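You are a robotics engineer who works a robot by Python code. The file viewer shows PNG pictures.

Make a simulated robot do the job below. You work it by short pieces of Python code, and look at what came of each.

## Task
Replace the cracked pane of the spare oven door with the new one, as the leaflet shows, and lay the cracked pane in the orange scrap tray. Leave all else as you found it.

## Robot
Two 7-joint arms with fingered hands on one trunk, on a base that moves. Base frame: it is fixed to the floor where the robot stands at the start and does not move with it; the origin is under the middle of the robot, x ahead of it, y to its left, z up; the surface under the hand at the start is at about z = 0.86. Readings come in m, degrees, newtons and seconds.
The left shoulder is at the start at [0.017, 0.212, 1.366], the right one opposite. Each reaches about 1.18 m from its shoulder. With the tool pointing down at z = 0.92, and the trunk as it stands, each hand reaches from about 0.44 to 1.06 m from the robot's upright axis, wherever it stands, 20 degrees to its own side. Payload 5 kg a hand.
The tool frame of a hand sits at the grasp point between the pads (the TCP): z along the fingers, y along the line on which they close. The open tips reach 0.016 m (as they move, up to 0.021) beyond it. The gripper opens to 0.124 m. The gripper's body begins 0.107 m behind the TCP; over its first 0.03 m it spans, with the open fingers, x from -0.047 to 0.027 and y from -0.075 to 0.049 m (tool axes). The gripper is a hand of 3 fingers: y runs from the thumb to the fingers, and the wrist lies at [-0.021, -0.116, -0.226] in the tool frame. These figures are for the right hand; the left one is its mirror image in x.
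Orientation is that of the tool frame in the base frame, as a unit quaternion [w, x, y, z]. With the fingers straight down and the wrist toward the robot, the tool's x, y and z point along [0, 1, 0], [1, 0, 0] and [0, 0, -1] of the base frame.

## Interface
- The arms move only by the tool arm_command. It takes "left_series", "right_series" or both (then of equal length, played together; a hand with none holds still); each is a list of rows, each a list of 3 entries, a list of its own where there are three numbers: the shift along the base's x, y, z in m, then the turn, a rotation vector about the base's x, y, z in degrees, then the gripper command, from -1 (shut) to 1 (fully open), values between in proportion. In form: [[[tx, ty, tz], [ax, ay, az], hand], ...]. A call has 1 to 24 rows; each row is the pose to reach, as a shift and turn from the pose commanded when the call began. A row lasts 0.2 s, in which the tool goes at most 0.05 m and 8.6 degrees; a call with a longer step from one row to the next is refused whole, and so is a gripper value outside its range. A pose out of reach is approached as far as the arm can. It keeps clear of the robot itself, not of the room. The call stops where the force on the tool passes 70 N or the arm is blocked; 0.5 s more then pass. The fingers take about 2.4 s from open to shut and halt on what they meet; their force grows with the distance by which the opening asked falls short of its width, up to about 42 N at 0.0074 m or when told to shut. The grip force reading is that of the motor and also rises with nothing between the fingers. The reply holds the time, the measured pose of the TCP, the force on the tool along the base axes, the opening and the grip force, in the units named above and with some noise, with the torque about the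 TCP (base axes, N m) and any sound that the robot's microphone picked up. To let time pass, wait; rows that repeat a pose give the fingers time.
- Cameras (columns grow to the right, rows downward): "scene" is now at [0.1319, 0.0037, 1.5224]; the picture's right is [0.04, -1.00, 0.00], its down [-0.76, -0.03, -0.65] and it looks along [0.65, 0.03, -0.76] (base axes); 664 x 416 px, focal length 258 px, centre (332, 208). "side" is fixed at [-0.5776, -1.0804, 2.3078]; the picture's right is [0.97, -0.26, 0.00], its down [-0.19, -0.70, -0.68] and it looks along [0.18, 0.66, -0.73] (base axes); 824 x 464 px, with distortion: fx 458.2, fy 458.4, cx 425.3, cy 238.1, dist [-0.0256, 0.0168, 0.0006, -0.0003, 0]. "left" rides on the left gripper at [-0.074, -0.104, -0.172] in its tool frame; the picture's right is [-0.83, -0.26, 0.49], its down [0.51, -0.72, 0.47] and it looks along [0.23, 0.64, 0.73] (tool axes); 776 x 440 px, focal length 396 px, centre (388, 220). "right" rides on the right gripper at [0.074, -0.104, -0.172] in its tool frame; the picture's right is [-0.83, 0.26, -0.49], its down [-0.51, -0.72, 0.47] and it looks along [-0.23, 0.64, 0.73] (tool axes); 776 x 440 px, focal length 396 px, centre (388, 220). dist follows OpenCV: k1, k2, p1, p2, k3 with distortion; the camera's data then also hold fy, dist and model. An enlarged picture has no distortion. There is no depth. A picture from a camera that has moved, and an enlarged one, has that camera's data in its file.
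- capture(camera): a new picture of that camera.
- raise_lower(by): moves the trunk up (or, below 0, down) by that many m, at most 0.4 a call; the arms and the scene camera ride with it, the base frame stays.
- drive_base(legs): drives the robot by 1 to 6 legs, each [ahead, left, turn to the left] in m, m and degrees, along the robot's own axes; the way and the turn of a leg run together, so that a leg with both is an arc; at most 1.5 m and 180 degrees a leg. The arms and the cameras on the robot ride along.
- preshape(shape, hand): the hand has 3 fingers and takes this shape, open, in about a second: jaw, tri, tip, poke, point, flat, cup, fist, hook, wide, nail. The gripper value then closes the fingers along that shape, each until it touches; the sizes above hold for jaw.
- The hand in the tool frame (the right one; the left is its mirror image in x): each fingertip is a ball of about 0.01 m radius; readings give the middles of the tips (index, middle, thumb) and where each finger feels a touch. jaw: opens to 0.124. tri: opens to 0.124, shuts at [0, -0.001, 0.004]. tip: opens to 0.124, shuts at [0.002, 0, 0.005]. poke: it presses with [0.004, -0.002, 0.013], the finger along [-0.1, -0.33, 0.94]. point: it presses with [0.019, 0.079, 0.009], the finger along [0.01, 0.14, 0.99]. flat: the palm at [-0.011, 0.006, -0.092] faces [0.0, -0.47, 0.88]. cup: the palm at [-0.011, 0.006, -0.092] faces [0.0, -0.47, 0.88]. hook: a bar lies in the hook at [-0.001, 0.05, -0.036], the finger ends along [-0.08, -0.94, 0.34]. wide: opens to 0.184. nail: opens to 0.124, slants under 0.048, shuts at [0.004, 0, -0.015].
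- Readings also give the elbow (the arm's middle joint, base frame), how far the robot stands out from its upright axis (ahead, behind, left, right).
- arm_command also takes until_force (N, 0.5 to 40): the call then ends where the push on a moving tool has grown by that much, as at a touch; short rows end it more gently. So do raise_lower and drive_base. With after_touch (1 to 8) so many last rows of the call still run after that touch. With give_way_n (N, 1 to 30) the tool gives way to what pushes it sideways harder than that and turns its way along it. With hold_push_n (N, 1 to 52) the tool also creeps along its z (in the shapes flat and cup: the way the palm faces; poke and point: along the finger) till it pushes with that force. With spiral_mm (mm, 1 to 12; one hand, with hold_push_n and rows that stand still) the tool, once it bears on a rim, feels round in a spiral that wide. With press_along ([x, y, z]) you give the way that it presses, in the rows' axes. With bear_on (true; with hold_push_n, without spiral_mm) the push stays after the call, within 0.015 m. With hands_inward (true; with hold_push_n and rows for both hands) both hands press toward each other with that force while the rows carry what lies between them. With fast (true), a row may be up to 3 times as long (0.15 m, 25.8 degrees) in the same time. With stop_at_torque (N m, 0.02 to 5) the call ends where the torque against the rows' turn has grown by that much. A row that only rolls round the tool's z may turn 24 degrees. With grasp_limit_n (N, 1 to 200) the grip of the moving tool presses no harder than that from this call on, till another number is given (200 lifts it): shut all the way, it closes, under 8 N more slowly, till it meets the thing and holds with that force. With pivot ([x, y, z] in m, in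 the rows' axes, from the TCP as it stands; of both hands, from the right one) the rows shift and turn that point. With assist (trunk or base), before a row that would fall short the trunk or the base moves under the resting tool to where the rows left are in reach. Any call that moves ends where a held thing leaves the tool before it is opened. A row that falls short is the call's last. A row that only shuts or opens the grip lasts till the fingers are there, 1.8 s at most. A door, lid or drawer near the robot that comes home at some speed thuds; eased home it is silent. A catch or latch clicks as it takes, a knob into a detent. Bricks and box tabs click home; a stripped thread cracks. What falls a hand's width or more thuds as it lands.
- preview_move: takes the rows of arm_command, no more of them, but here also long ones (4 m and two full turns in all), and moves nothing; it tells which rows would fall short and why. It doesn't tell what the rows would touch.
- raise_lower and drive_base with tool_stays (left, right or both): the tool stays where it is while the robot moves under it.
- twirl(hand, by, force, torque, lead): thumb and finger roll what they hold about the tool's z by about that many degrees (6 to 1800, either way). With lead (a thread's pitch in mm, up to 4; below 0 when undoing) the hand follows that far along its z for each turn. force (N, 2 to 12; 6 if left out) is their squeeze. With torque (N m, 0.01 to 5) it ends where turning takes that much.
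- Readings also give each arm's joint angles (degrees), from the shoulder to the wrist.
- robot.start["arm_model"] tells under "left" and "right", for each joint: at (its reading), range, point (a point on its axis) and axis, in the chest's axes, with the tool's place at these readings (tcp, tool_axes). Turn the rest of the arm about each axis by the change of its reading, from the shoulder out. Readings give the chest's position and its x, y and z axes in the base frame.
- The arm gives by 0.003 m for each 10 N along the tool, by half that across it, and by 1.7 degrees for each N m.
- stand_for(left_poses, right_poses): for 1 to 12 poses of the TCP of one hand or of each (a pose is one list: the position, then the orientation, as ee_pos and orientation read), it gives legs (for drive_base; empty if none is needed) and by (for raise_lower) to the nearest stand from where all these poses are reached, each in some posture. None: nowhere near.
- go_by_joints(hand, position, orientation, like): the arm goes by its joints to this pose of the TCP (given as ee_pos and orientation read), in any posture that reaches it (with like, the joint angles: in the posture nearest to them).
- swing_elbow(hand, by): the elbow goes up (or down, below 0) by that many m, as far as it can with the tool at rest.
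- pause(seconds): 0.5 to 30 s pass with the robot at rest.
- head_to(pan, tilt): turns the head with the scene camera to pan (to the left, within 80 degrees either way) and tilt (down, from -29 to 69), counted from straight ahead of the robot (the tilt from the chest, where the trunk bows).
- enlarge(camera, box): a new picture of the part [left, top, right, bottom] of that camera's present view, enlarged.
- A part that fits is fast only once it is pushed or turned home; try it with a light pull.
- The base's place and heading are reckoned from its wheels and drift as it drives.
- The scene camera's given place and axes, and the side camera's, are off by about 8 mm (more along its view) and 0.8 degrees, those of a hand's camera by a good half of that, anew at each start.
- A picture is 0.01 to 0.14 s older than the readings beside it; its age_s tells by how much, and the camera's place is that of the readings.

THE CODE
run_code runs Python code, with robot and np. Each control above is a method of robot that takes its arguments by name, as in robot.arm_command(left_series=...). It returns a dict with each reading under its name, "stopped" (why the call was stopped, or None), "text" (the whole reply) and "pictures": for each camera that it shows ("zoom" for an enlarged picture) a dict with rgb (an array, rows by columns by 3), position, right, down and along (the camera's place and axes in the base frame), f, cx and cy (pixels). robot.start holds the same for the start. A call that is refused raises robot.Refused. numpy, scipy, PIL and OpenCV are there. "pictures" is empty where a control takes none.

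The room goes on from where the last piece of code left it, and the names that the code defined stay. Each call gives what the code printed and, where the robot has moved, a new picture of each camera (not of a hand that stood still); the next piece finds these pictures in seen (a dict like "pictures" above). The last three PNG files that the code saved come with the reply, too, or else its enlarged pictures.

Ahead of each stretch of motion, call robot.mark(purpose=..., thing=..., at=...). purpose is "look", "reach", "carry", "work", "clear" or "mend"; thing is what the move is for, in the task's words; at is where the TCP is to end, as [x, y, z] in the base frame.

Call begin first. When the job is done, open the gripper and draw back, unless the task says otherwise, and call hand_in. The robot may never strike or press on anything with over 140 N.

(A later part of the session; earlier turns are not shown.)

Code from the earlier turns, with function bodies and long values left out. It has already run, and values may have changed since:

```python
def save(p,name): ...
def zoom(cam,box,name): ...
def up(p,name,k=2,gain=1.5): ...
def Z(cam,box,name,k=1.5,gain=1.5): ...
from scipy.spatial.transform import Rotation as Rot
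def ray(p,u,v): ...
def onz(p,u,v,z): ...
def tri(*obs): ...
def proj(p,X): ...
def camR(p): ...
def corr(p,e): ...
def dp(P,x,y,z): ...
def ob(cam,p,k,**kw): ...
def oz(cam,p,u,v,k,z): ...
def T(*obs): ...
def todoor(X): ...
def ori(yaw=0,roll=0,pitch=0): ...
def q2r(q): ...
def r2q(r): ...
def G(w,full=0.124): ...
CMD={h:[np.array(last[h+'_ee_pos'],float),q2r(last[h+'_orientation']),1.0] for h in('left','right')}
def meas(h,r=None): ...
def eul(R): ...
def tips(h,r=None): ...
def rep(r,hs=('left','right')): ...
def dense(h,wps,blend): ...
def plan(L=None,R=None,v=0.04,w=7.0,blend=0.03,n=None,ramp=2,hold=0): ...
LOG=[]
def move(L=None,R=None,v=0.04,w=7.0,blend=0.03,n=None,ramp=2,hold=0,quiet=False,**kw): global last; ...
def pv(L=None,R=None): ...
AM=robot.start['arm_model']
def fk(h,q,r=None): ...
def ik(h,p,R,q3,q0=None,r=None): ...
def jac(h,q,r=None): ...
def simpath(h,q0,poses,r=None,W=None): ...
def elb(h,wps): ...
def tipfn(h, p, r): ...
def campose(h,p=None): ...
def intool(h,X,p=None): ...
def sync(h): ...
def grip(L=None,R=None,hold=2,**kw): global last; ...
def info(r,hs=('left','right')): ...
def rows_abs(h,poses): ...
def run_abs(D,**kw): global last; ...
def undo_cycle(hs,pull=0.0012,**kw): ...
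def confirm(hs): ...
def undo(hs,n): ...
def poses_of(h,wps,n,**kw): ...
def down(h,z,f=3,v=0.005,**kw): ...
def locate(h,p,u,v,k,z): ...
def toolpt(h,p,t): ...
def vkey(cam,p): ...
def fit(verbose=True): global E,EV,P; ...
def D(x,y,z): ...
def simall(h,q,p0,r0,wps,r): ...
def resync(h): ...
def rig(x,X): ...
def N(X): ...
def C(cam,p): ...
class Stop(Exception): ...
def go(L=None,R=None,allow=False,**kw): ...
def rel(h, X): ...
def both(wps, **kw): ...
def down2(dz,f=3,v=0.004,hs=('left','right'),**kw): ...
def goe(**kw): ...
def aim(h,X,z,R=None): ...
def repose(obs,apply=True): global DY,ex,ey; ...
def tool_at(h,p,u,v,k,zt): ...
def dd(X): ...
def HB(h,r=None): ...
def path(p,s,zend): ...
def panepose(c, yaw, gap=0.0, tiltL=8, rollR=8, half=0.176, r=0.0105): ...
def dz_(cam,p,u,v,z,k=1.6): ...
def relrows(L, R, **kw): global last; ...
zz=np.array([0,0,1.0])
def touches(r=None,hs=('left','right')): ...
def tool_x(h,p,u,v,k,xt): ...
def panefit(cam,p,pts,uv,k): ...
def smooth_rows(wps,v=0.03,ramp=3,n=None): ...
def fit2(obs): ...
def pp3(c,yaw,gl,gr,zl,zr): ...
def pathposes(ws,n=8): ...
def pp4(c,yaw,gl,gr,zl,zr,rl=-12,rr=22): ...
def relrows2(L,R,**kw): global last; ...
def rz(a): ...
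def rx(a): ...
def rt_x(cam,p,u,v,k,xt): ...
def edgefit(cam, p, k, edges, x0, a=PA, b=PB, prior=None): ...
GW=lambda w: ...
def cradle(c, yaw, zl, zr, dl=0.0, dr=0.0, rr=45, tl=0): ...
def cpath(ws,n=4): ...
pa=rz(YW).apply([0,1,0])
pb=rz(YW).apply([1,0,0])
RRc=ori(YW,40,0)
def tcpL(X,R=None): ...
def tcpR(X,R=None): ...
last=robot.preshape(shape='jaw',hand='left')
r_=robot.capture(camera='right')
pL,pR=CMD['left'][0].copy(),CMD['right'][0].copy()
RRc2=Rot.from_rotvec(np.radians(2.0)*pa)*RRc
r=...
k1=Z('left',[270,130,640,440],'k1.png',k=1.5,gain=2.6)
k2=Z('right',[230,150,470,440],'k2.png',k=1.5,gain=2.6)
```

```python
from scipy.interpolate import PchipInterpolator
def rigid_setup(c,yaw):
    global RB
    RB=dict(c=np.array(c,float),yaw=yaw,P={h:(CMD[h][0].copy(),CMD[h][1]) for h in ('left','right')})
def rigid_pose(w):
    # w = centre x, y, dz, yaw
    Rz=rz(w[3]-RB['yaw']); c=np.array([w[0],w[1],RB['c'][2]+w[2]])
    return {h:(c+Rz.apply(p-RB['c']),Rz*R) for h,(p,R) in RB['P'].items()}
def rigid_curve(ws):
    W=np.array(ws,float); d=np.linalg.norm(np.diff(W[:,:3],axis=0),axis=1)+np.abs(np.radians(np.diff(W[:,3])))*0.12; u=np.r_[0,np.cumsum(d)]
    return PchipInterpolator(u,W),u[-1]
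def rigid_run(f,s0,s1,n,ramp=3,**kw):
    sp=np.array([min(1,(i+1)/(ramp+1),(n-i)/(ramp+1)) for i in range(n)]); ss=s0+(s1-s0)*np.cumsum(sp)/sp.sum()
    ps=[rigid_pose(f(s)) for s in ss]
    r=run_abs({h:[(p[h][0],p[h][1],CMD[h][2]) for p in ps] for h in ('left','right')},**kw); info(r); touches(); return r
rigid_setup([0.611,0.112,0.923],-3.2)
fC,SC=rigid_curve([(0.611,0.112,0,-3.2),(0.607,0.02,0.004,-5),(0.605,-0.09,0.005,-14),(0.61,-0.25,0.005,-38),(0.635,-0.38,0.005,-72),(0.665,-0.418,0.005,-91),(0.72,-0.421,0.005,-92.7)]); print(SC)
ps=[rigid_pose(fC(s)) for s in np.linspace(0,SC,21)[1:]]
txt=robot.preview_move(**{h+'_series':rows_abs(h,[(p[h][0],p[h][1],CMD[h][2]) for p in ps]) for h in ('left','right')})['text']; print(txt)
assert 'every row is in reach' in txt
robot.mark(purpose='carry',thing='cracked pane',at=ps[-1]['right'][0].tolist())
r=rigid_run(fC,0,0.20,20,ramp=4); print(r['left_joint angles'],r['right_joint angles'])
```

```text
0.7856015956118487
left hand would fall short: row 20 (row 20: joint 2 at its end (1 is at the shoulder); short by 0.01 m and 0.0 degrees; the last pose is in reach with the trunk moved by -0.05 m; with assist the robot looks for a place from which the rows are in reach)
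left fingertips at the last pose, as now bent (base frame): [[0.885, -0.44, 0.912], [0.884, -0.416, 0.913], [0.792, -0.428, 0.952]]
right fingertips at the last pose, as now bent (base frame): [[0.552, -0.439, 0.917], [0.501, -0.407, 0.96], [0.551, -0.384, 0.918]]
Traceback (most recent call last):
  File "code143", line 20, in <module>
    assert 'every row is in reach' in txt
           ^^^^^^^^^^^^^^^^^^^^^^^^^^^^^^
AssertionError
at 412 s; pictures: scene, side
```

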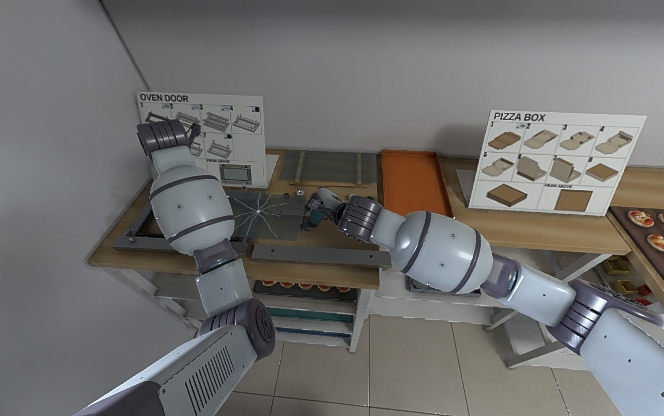

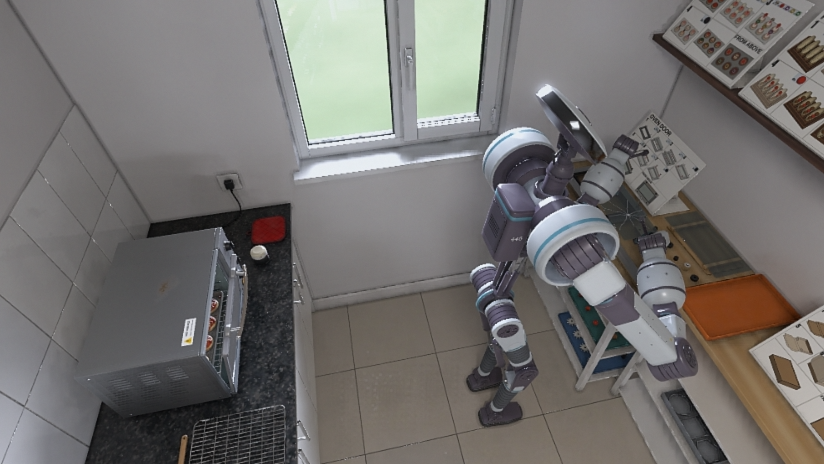

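```python
fC,SC=rigid_curve([(0.611,0.112,0,-3.2),(0.607,0.02,0.004,-5),(0.605,-0.09,0.005,-14),(0.61,-0.25,0.005,-38),(0.635,-0.38,0.005,-72),(0.67,-0.419,0.005,-92.7)]); print(SC)
ps=[rigid_pose(fC(s)) for s in np.linspace(0,SC,21)[1:]]
txt=robot.preview_move(**{h+'_series':rows_abs(h,[(p[h][0],p[h][1],CMD[h][2]) for p in ps]) for h in ('left','right')})['text']; print(txt)
assert 'every row is in reach' in txt
robot.mark(purpose='carry',thing='cracked pane',at=ps[-1]['right'][0].tolist())
r=rigid_run(fC,0,0.20,20,ramp=4); print(r['left_joint angles'],r['right_joint angles'])
```

```text
0.7345072544748219
every row is in reach
left fingertips at the last pose, as now bent (base frame): [[0.835, -0.438, 0.912], [0.834, -0.414, 0.913], [0.742, -0.426, 0.952]]
right fingertips at the last pose, as now bent (base frame): [[0.502, -0.437, 0.917], [0.451, -0.405, 0.96], [0.501, -0.382, 0.918]]
  left [0.6346 0.0531 0.934 ] [78.98 -0.04 22.21] F [1.4, 11.2, -2.5] T [-0.09, 0.06, 0.13] w 0.0811 gf 0.1 idx [-0.0085  0.0505  0.0049] th [-0.0003 -0.051   0.0029] elb [ 0.25 -0.1   0.97]
  right [ 0.5697 -0.241   0.9179] [-14.13  40.08   3.04] F [-2.1, -10.7, -2.4] T [0.13, -0.03, -0.29] w 0.0661 gf 1.1 idx [-0.0006  0.0433  0.0052] th [-0.0025 -0.0439  0.0031] elb [ 0.2  -0.75  1.11]
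   > left_touch: [[-0.0087, 0.048, -0.0118], -, -]
   > right_touch: [[0.0084, 0.0502, -0.0085], -, [0.0072, -0.0485, -0.0142]]
   left touch [0.6514 0.098  0.928 ] offset [ 1.   4.  16.4] elev 76.0
   right touch [ 0.6196 -0.2498  0.9273] offset [ 7.  -3.4 16. ] elev 63.9
   right touch [ 0.5224 -0.2337  0.935 ] offset [-4.5 -2.8 19.7] elev 75.0
[35.5, -16.9, 15.7, 104.8, -39.7, -114.9, 49.6] [41.2, 52.0, -61.5, 122.9, 18.3, -49.2, 101.2]
at 417 s; pictures: scene, right, left, side
```

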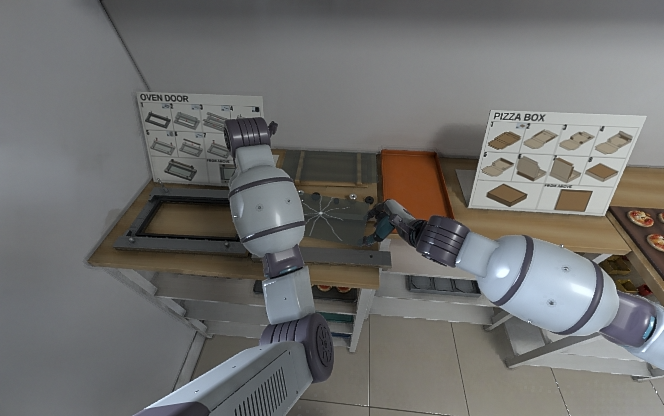

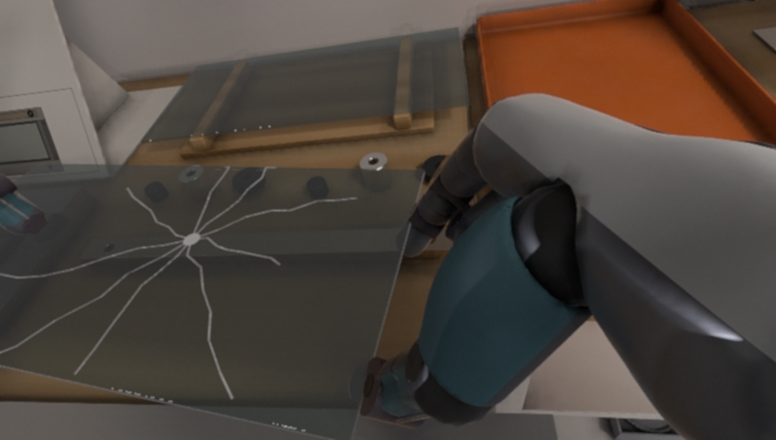

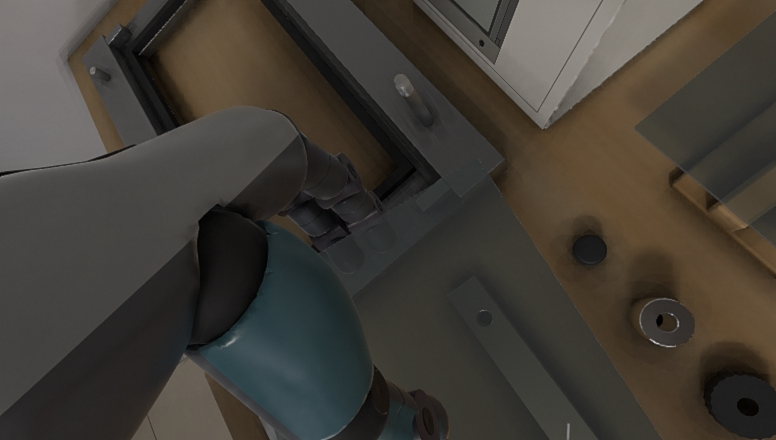

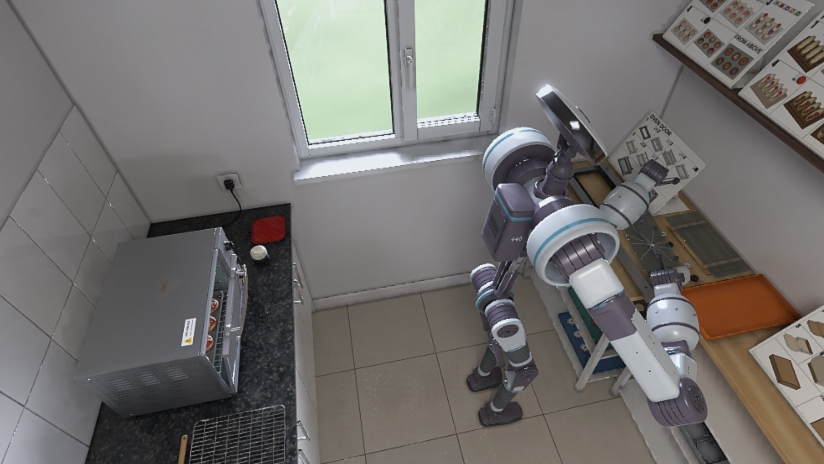

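```python
w0=fC(0.20); print(w0)
lim={h:np.array(AM[h]['range']) for h in ('left','right')}
def margins(f,S,h='left',n=7,q3s=range(-70,41,10)):
    q0=np.array(last[h+'_joint angles'])
    for s in np.linspace(0,S,n):
        p,R=rigid_pose(f(s))[h]; out=[]
        for q3 in q3s:
            q,pts,c=ik(h,p,R,q3,q0=q0); m=np.minimum(q-lim[h][:,0],lim[h][:,1]-q).min() if c<1e-6 else -99; out.append(int(round(m)))
        print(np.round(f(s),2),out)
fA,SA=rigid_curve([w0,(0.61,-0.25,0.005,-38),(0.635,-0.38,0.005,-72),(0.67,-0.419,0.005,-92.7)])
fB,SB=rigid_curve([w0,(0.603,-0.13,0.005,-35),(0.605,-0.23,0.005,-63),(0.625,-0.34,0.005,-85),(0.665,-0.419,0.005,-92.7)])
print(list(range(-70,41,10))); margins(fA,SA); print(); margins(fB,SB)
o=simpath('right',last['right_joint angles'],[rigid_pose(fB(s))['right'] for s in np.linspace(0,SB,25)[1:]])
for q,pts in o[3::4]: print('right',q.round(0),pts[3].round(2),pts[5].round(2))
o=simpath('left',last['left_joint angles'],[rigid_pose(fB(s))['left'] for s in np.linspace(0,SB,25)[1:]])
for q,pts in o[3::4]: print('left',q.round(0),pts[3].round(2),pts[5].round(2))
print(lim['right'].tolist())
```

```text
[  0.6051  -0.0698   0.005  -11.8631]
[-70, -60, -50, -40, -30, -20, -10, 0, 10, 20, 30, 40]
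[  0.61  -0.07   0.   -11.86] [14, 9, 4, -1, -5, -9, -11, -9, -4, 1, -8, -14]
[  0.61  -0.14   0.   -20.26] [13, 7, 2, -3, -7, -9, -9, -5, 2, -7, -15, -21]
[  0.61  -0.21   0.   -30.61] [12, 7, 2, -2, -5, -6, -4, 1, -5, -14, -20, -26]
[  0.61  -0.27   0.   -42.52] [14, 9, 4, 1, -1, -1, 2, -2, -10, -18, -24, -28]
[  0.62  -0.33   0.   -56.88] [18, 13, 9, 7, 6, 6, 2, -6, -13, -20, -25, -29]
[  0.64  -0.38   0.   -73.3 ] [25, 21, 18, 15, 9, 4, -2, -8, -14, -19, -24, -27]
[  0.67  -0.42   0.   -92.7 ] [12, 10, 8, 5, 2, -1, -5, -8, -12, -15, -18, -20]

[  0.61  -0.07   0.   -11.86] [14, 9, 4, -1, -5, -9, -11, -9, -4, 1, -8, -14]
[  0.6   -0.12   0.   -30.95] [16, 11, 6, 2, -2, -5, -5, -2, 3, -4, -12, -18]
[  0.6   -0.17   0.   -47.72] [18, 13, 9, 4, 1, 0, 1, 4, -1, -9, -16, -22]
[  0.6   -0.23   0.   -62.62] [21, 16, 11, 8, 5, 5, 6, 2, -7, -14, -20, -25]
[  0.61  -0.29   0.   -76.22] [24, 19, 15, 12, 10, 10, 4, -4, -11, -18, -23, -27]
[  0.63  -0.35   0.   -86.5 ] [26, 24, 20, 16, 10, 5, -2, -8, -14, -19, -23, -27]
[  0.66  -0.42   0.   -92.7 ] [13, 11, 9, 6, 2, -1, -5, -9, -12, -16, -19, -21]
right [ 29.  51. -57. 133.  -1. -68. 119.] [ 0.14 -0.74  1.07] [ 0.34 -0.35  1.08]
right [ 23.  46. -57. 138. -13. -86. 129.] [ 0.11 -0.72  1.03] [ 0.28 -0.31  1.08]
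right [  19.   41.  -56.  139.  -21. -100.  135.] [ 0.09 -0.69  1.  ] [ 0.26 -0.28  1.08]
right [  17.   36.  -55.  138.  -26. -111.  139.] [ 0.09 -0.65  0.97] [ 0.26 -0.26  1.08]
right [  17.   34.  -51.  135.  -26. -117.  142.] [ 0.09 -0.64  0.96] [ 0.29 -0.26  1.08]
right [  18.   35.  -44.  132.  -22. -116.  143.] [ 0.1  -0.65  0.97] [ 0.34 -0.29  1.08]
left [  37.  -17.   10.  100.  -35. -112.   40.] [ 0.26 -0.11  0.98] [ 0.64 -0.03  1.19]
left [  39.  -19.    4.   94.  -31. -109.   33.] [ 0.27 -0.12  0.99] [ 0.66 -0.09  1.19]
left [  41.  -21.   -1.   87.  -27. -106.   27.] [ 0.28 -0.14  1.01] [ 0.68 -0.17  1.19]
left [  45.  -23.   -5.   78.  -24. -101.   23.] [ 0.3  -0.16  1.03] [ 0.7  -0.25  1.19]
left [ 51. -27.  -7.  65. -22. -96.  21.] [ 0.32 -0.19  1.07] [ 0.73 -0.33  1.19]
left [ 63. -30.  -6.  43. -19. -86.  23.] [ 0.37 -0.21  1.15] [ 0.76 -0.41  1.19]
[[-66.0, 170.0], [-23.0, 147.0], [-147.0, 147.0], [2.0, 144.0], [-164.0, 164.0], [-115.0, 115.0], [-172.0, 172.0]]
at 417 s; pictures: none, as the robot has not moved
```

```python
fB,SB=rigid_curve([w0,(0.608,-0.105,0.005,-32),(0.612,-0.175,0.005,-54),(0.62,-0.27,0.005,-73),(0.64,-0.365,0.005,-87),(0.668,-0.419,0.005,-92.7)]); print(SB,fB(0.24))
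ps=[rigid_pose(fB(s)) for s in np.linspace(0,SB,25)[1:]]
txt=robot.preview_move(**{h+'_series':rows_abs(h,[(p[h][0],p[h][1],CMD[h][2]) for p in ps]) for h in ('left','right')})['text']; print(txt)
assert 'every row is in reach' in txt
r=rigid_run(fB,0,0.24,22,ramp=4); print(r['left_joint angles'],r['right_joint angles'])
```

```text
0.5280297405012628 [  0.6141  -0.2062   0.005  -61.109 ]
every row is in reach
left fingertips at the last pose, as now bent (base frame): [[0.832, -0.439, 0.913], [0.832, -0.414, 0.913], [0.74, -0.426, 0.952]]
right fingertips at the last pose, as now bent (base frame): [[0.499, -0.453, 0.914], [0.45, -0.405, 0.958], [0.5, -0.366, 0.918]]
  left [ 0.7249 -0.1467  0.934 ] [29.76 -0.17 22.32] F [10.8, 6.7, -2.8] T [0.04, 0.07, 0.18] w 0.081 gf 0.1 idx [-0.0081  0.05    0.0047] th [-0.0003 -0.051   0.0029] elb [0.34 0.07 1.02]
  right [ 0.4616 -0.29    0.918 ] [-63.01  40.16   2.88] F [-11.0, -6.8, -2.6] T [0.09, -0.11, -0.47] w 0.0663 gf 0.4 idx [-0.0015  0.0454  0.005 ] th [-0.0022 -0.0433  0.0029] elb [ 0.11 -0.68  0.99]
   > left_touch: [[-0.0104, 0.0482, -0.012], -, -]
   > right_touch: [[0.0074, 0.0512, -0.0092], -, [0.0072, -0.0496, -0.0142]]
   left touch [ 0.7729 -0.1325  0.9288] offset [ 5.2  0.3 16.1] elev 72.1
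   right touch [ 0.4853 -0.3343  0.9287] offset [ 1.  -6.8 16.4] elev 67.2
   right touch [ 0.4339 -0.2478  0.9363] offset [-6.1  3.  19.4] elev 70.7
[49.2, 7.1, -30.0, 86.0, 12.8, -109.2, 57.6] [20.6, 39.5, -57.5, 137.7, -21.0, -100.1, 134.0]
at 422 s; pictures: scene, right, left, side
```

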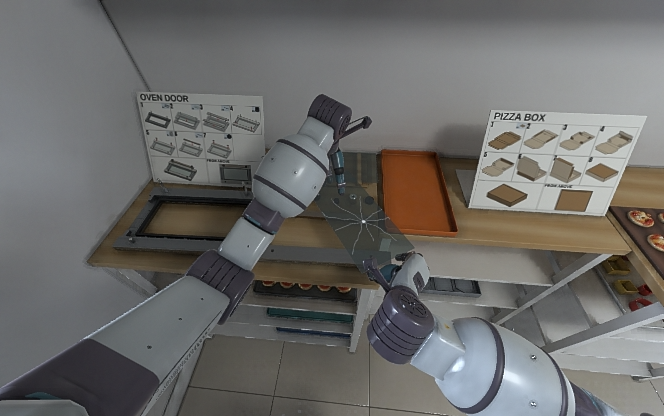

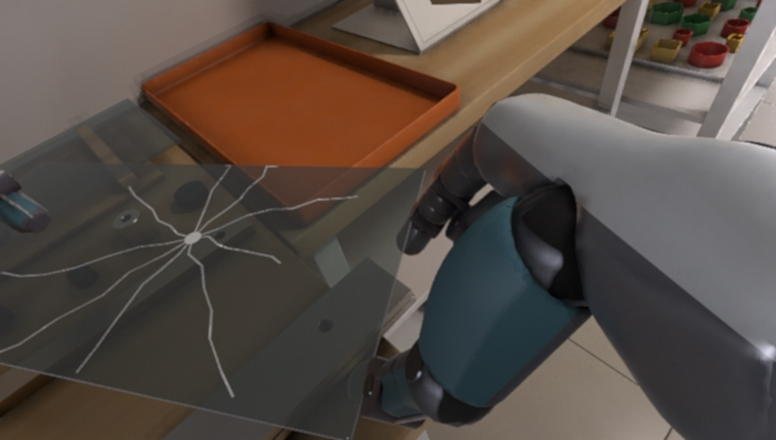

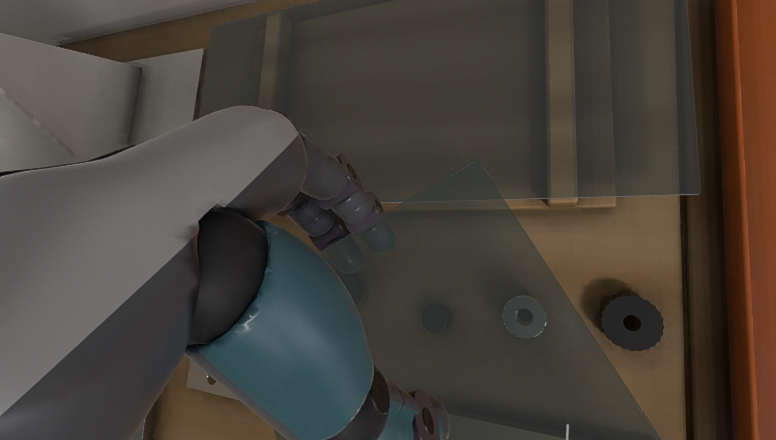

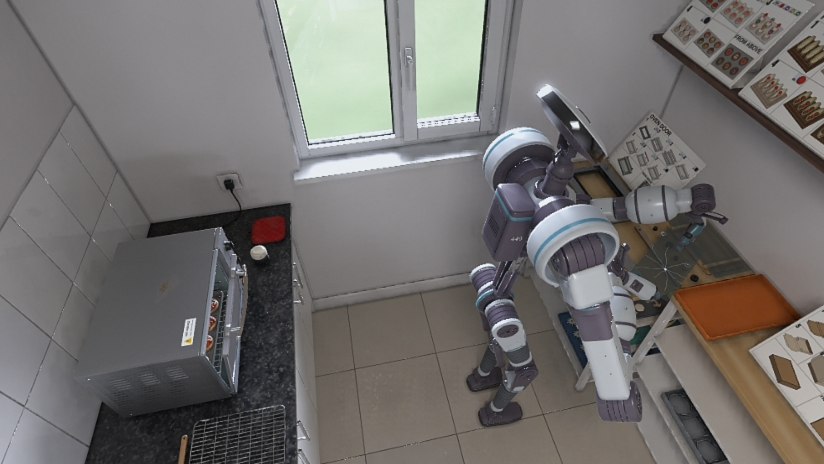

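```python
pl=robot.capture(camera='left')['pictures']['left']; pr=robot.capture(camera='right')['pictures']['right']; ps_=robot.capture(camera='scene')['pictures']['scene']
NPV=pl
FLc=oz('left',pl,476,159,1,0.926); FRc=oz('right',pr,425,170,1,0.929); NRc=oz('right',pr,348,439,1,0.941); print(FLc,FRc,NRc,np.linalg.norm(FRc-NRc),np.linalg.norm(FLc-FRc))
ax=(FLc-FRc); yawP=np.degrees(np.arctan2(-ax[0],ax[1])); cen=(FLc+NRc)/2; print('pane',cen,yawP,'rigid',fB(0.24))
for nm,uv,uv2 in [('FL',(142,88),(382,151)),('FR',(269,22),(436,153)),('NR',(459,88),(457,234)),('NL',(300,210),(385,227))]: print(nm,T(('right',pr,*uv,1),('scene',ps_,*uv2,1)))
n1=Z('left',[560,0,776,230],'n1.png',k=1.5,gain=2.2)
n2=Z('left',[0,0,330,190],'n2.png',k=1.5,gain=2.2)
n3=Z('right',[120,0,490,240],'n3.png',k=1.6,gain=1.8)
```

```text
[ 0.8074 -0.19    0.926 ] [ 0.5051 -0.3676  0.929 ] [ 0.4233 -0.2285  0.941 ] 0.16181486334697437 0.3506223752129918
pane [ 0.6154 -0.2092  0.9335] -59.56594037218218 rigid [  0.6141  -0.2062   0.005  -61.109 ]
FL (array([ 0.9798, -0.3272,  0.8791]), [0.0017, 0.0017])
FR (array([ 0.9735, -0.5381,  0.8803]), [0.0005, 0.0005])
NR (array([ 0.5898, -0.5167,  0.8828]), [0.0025, 0.0025])
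NL (array([ 0.6072, -0.3126,  0.8754]), [0.0039, 0.0039])
at 422 s; pictures: n1.png, n2.png, n3.png
```

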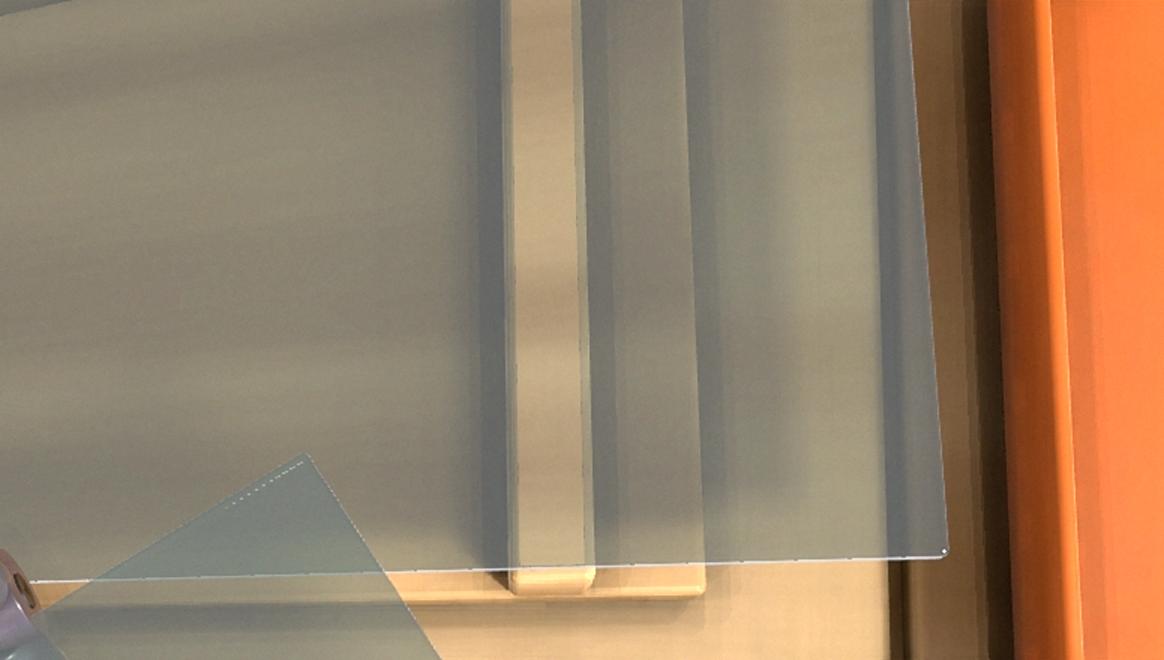

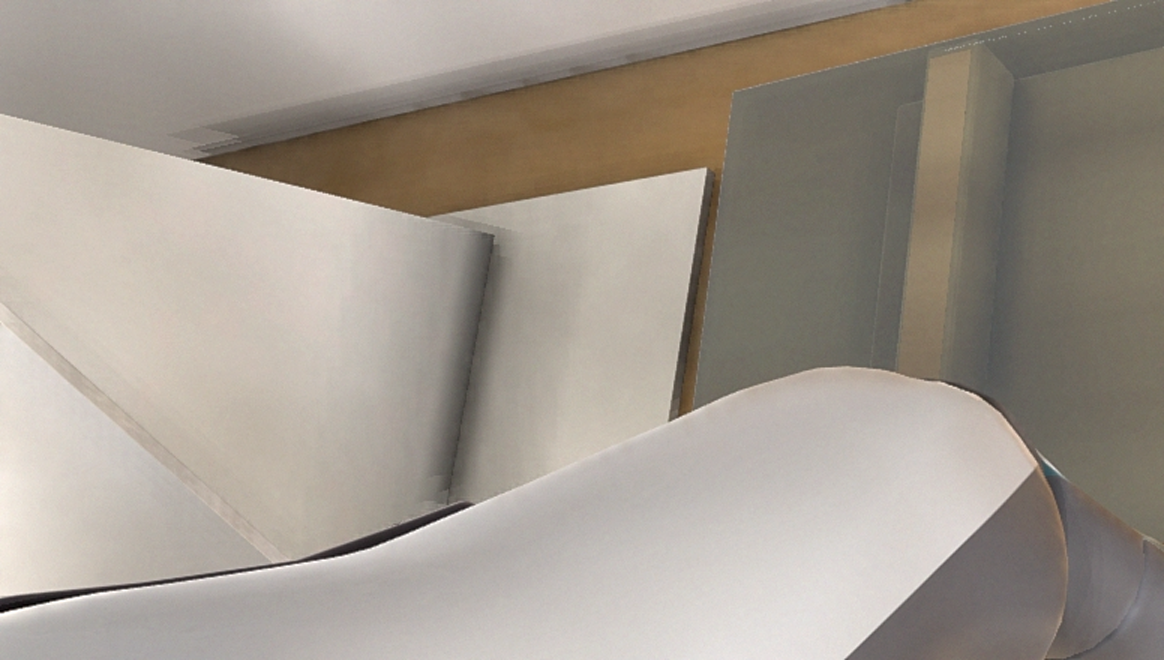

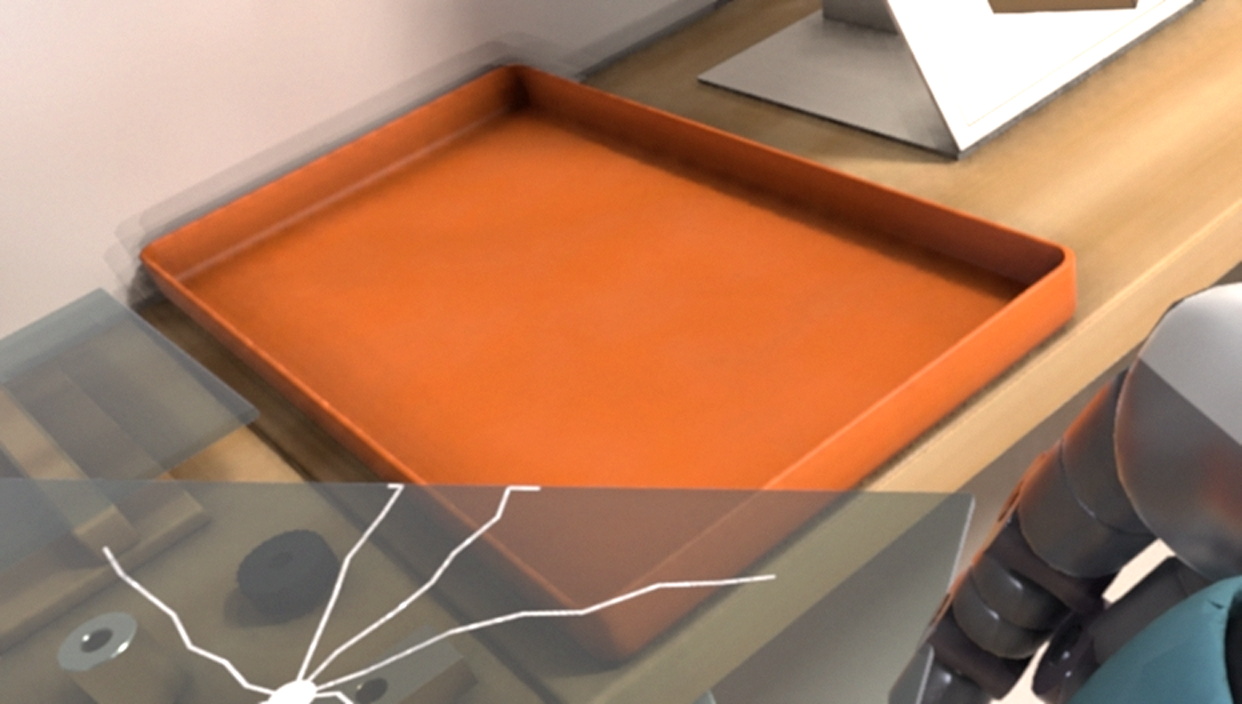

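```python
w1=fB(0.24)
for xf in (0.72,0.70,0.68):
    yf=-0.4147-(xf-0.598)*0.047+0.003
    fD,SD=rigid_curve([w1,(0.622,-0.28,0.005,-75),(0.645,-0.365,0.005,-88.5),(xf,yf,0.005,-94.2)])
    ws=[fD(s) for s in np.linspace(0,SD,15)[1:]]+[(xf+0.02,yf,0.005,-94.2),(xf+0.03,yf,-0.025,-94.2)]
    ps=[rigid_pose(w) for w in ws]
    txt=robot.preview_move(**{h+'_series':rows_abs(h,[(p[h][0],p[h][1],CMD[h][2]) for p in ps]) for h in ('left','right')})['text']; print(xf,txt.split('\n')[0])
    if 'every row is in reach' in txt: break
assert 'every row is in reach' in txt
print(SD)
r=rigid_run(fD,0,SD,24,ramp=4); print(r['left_joint angles'],r['right_joint angles'],r['stands out'])
```

```text
0.72 left hand would fall short: row 14, 15, 16 (row 14: joint 2 at its end (1 is at the shoulder); short by 0.009 m and 0.0 degrees; the last pose is in reach with the trunk moved by -0.05 m; with assist the robot looks for a place from which the rows are in reach)
0.7 left hand would fall short: row 15, 16 (row 15: joint 2 at its end (1 is at the shoulder); short by 0.009 m and 0.0 degrees; the last pose is in reach with the trunk moved by -0.05 m; with assist the robot looks for a place from which the rows are in reach)
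0.68 left hand would fall short: row 16 (row 16: joint 2 at its end (1 is at the shoulder); short by 0.009 m and 0.0 degrees; the last pose is in reach with the trunk moved by -0.15 m; with assist the robot looks for a place from which the rows are in reach)
Traceback (most recent call last):
  File "code148", line 9, in <module>
    assert 'every row is in reach' in txt
           ^^^^^^^^^^^^^^^^^^^^^^^^^^^^^^
AssertionError
at 422 s; pictures: scene, side
```

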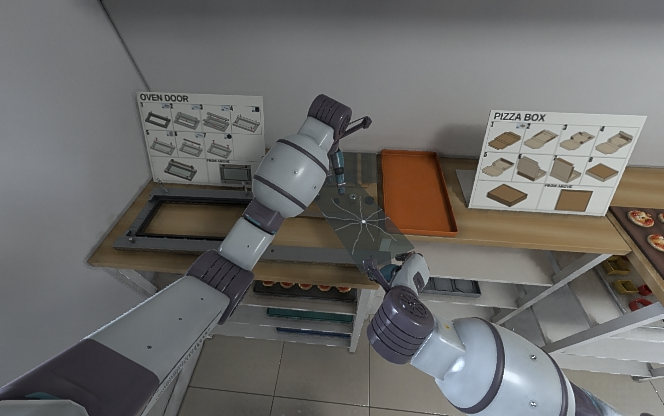

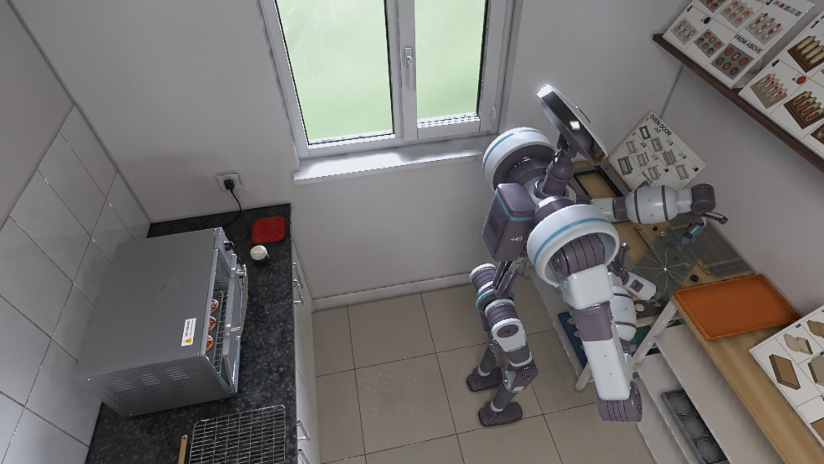

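```python
xf=0.673; yf=-0.4147-(xf-0.598)*0.047+0.003
fD,SD=rigid_curve([w1,(0.622,-0.28,0.005,-75),(0.64,-0.365,0.005,-88.5),(xf,yf,0.005,-94.2)])
ps=[rigid_pose(w) for w in [fD(s) for s in np.linspace(0,SD,15)[1:]]+[(xf,yf,-0.032,-94.2)]]
txt=robot.preview_move(**{h+'_series':rows_abs(h,[(p[h][0],p[h][1],CMD[h][2]) for p in ps]) for h in ('left','right')})['text']; print(txt.split('\n')[0])
assert 'every row is in reach' in txt
r=rigid_run(fD,0,SD,24,ramp=4); print(r['left_joint angles'],r['right_joint angles'],r['stands out'])
m1=Z('scene',[350,140,490,290],'m1.png',k=1.7,gain=1.5)
```

```text
every row is in reach
  left [ 0.7967 -0.4244  0.9346] [-3.47  0.09 22.32] F [14.8, -1.0, -3.5] T [0.03, 0.03, 0.17] w 0.0809 gf 0.1 idx [-0.0087  0.0486  0.0051] th [-0.0003 -0.051   0.0029] elb [ 0.46 -0.1   1.23]
  right [ 0.5001 -0.4014  0.9178] [-96.14  40.04   2.65] F [-13.7, 1.2, -2.6] T [-0.03, -0.2, -0.43] w 0.0674 gf 1.4 idx [-0.0015  0.0454  0.005 ] th [-0.0022 -0.0433  0.0029] elb [ 0.01 -0.49  0.9 ]
   > left_touch: [[-0.0097, 0.0482, -0.0129], -, -]
   > right_touch: [[0.0074, 0.0526, -0.0109], -, [0.007, -0.0501, -0.0145]]
   left touch [ 0.8461 -0.438   0.9299] offset [ 6.4 -1.4 16.8] elev 68.8
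   right touch [ 0.4938 -0.4541  0.9306] offset [-4.  -7.6 17.6] elev 64.1
   right touch [ 0.4992 -0.3517  0.9368] offset [-3.6  6.4 19.5] elev 69.3
[82.1, -11.1, -77.6, 38.1, 56.3, -75.6, 46.6] [4.7, 13.9, -26.0, 130.3, -41.5, -105.1, 120.8] [0.897, 0.26, 0.289, 0.393]
at 427 s; pictures: scene, right, left, side, m1.png
```

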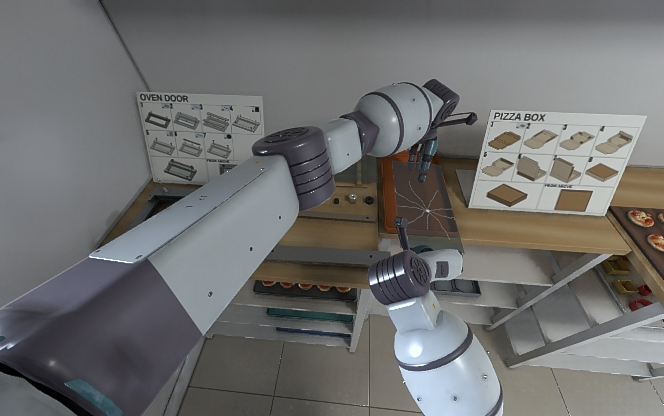

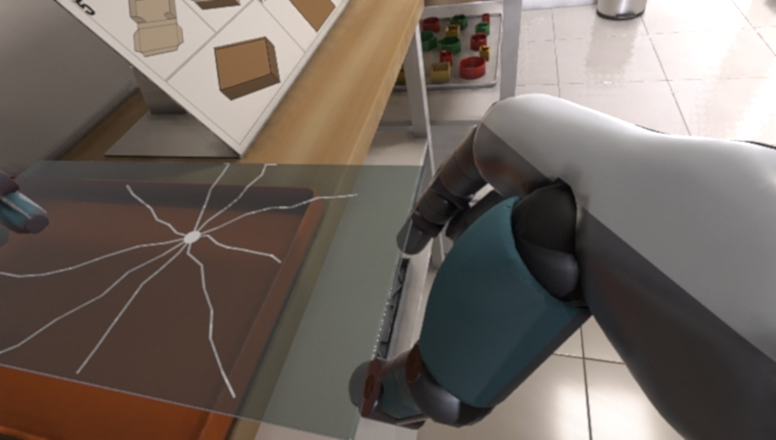

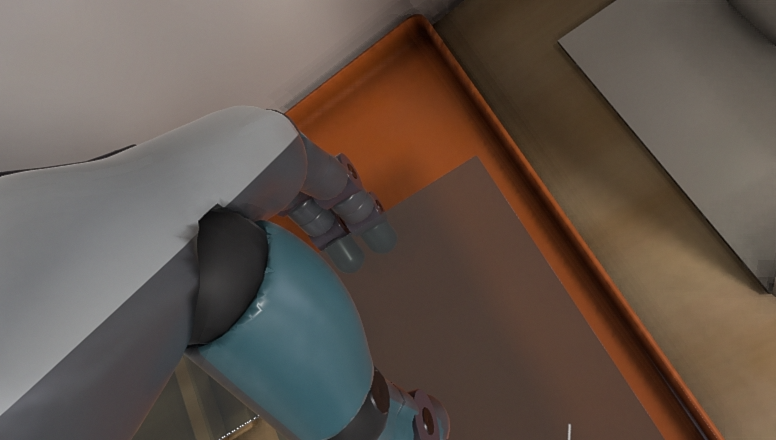

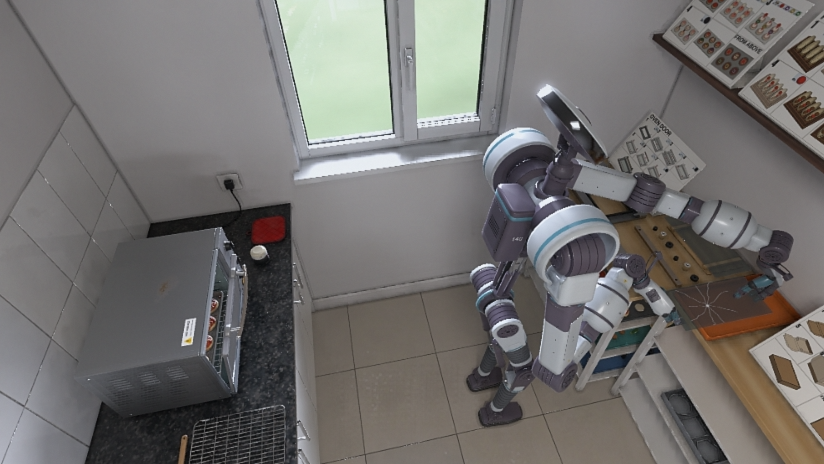

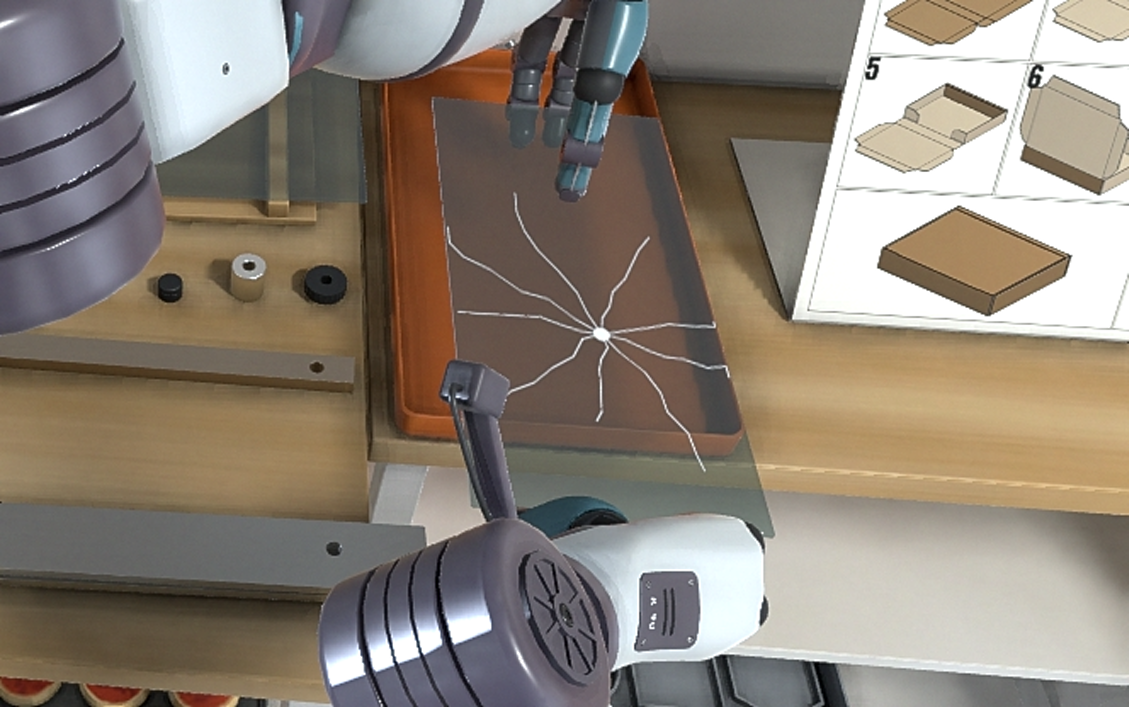

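```python
pl=robot.capture(camera='left')['pictures']['left']
print('pane corner/edge',oz('left',pl,476,156,1,0.927),oz('left',pl,660,440,1,0.928),'right rim',oz('left',pl,440,42,1,0.882),oz('left',pl,712,438,1,0.882))
print('scene pane',oz('scene',m1,431,97,1.7,0.939),oz('scene',m1,660,118,1.7,0.928),oz('scene',m1,773,537,1.7,0.932),oz('scene',m1,471,505,1.7,0.942),'rims',oz('scene',m1,388,120,1.7,0.882),oz('scene',m1,405,400,1.7,0.882),oz('scene',m1,738,420,1.7,0.882))
ta=rz(-92.7).apply([0,1,0])
pL,pR=CMD['left'][0].copy(),CMD['right'][0].copy(); RRd=Rot.from_rotvec(np.radians(-2.5)*ta)*CMD['right'][1]
pv(L=[(pL-0.035*zz,CMD['left'][1])]*3,R=[(pR-0.049*zz,RRd),(pR-0.052*zz-0.03*ta,RRd),(pR-0.035*zz-0.035*ta,RRd)])
print([(campose(h)[0]+campose(h)[1].apply(t)).round(4) for h in ('left','right') for t in last[h+'_fingertips']])
```

```text
pane corner/edge [ 0.8432 -0.5066  0.927 ] [ 0.6978 -0.4995  0.928 ] right rim [ 0.9433 -0.5343  0.882 ] [ 0.673  -0.5207  0.882 ]
scene pane [ 0.8479 -0.3436  0.939 ] [ 0.8438 -0.5116  0.928 ] [ 0.4905 -0.4925  0.932 ] [ 0.4977 -0.3287  0.942 ] rims [ 0.8887 -0.3236  0.882 ] [ 0.6128 -0.3124  0.882 ] [ 0.6056 -0.5218  0.882 ]
every row is in reach
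left fingertips at the last pose, as now bent (base frame): [[0.836, -0.439, 0.878], [0.838, -0.414, 0.878], [0.744, -0.424, 0.917]]
right fingertips at the last pose, as now bent (base frame): [[0.468, -0.445, 0.881], [0.421, -0.392, 0.923], [0.472, -0.356, 0.881]]
[array([ 0.8392, -0.4357,  0.9114]), array([ 0.8406, -0.4114,  0.9116]), array([ 0.7485, -0.4218,  0.9513]), array([ 0.4987, -0.4466,  0.9114]), array([ 0.4531, -0.3945,  0.9559]), array([ 0.5036, -0.3581,  0.9157])]
at 427 s; pictures: scene, side
```

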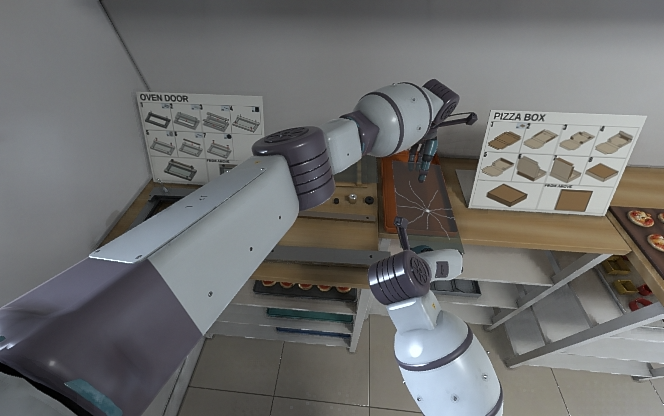

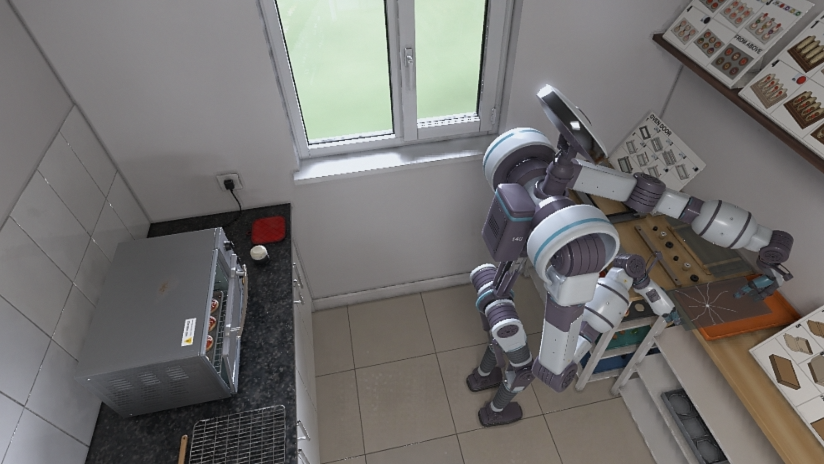

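```python
robot.mark(purpose='carry',thing='cracked pane',at=(pR-0.052*zz).tolist())
r=go(L=[(pL-0.033*zz,)],R=[(pR-0.051*zz,RRd)],v=0.006,ramp=2,allow=True); touches()
assert not r['stopped']
robot.mark(purpose='clear',thing='cracked pane',at=(pR-0.05*zz-0.04*ta).tolist())
r=go(R=[(pR-0.056*zz-0.012*ta,),(pR-0.058*zz-0.036*ta,)],v=[0.003,0.006],ramp=1,allow=True,blend=0.003); touches()
print(r['left_force'])
m1=Z('scene',[350,140,490,290],'m1.png',k=1.7,gain=1.5)
```

```text
left [ 0.7962 -0.4265  0.9012] [-3.49  0.03 22.16] F [13.1, -0.4, -1.8] T [0.05, 0.0, 0.13] w 0.0804 gf 0.0 idx [-0.0087  0.0497  0.0052] th [-0.0003 -0.051   0.0029] elb [ 0.45 -0.11  1.23]
  right [ 0.4994 -0.4011  0.8659] [-94.24  40.08  -0.51] F [-13.4, 0.2, -3.9] T [-0.02, -0.23, -0.39] w 0.0673 gf 1.3 idx [-0.0015  0.0454  0.005 ] th [-0.0022 -0.0433  0.0029] elb [-0.02 -0.48  0.9 ]
   > left_touch: [[-0.01, 0.0475, -0.0143], -, -]
   > right_touch: [[0.0092, 0.0522, -0.0124], -, [0.0067, -0.05, -0.0149]]
   left touch [ 0.8453 -0.4396  0.8986] offset [ 5.3 -1.6 18.9] elev 73.7
   right touch [ 0.4954 -0.4543  0.8833] offset [-3.6 -6.4 20.3] elev 70.2
   right touch [ 0.5002 -0.3522  0.8828] offset [-4.1  7.2 19.3] elev 66.7
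STOPPED stopped in row 9 (right hand): the held thing left the tool; the commanded pose is now the measured one
  right [ 0.482  -0.4013  0.8603] [-93.56  39.91  -0.49] F [-0.4, 0.3, 0.1] T [0.04, 0.0, 0.04] w 0.0687 gf 0.0 idx [0.     0.0449 0.0052] th [-0.0001 -0.0465  0.0033] elb [-0.04 -0.49  0.9 ]
   > left_touch: [[-0.0093, 0.0438, -0.0082], -, -]
   > stopped in row 9 (right hand): the held thing left the tool; the commanded pose is now the measured one
   left touch [ 0.8361 -0.4409  0.8904] offset [-0.4 -0.6 14.6] elev 87.3
[0.9, -0.6, -2.3]
at 432 s; pictures: scene, right, left, side, m1.png
```

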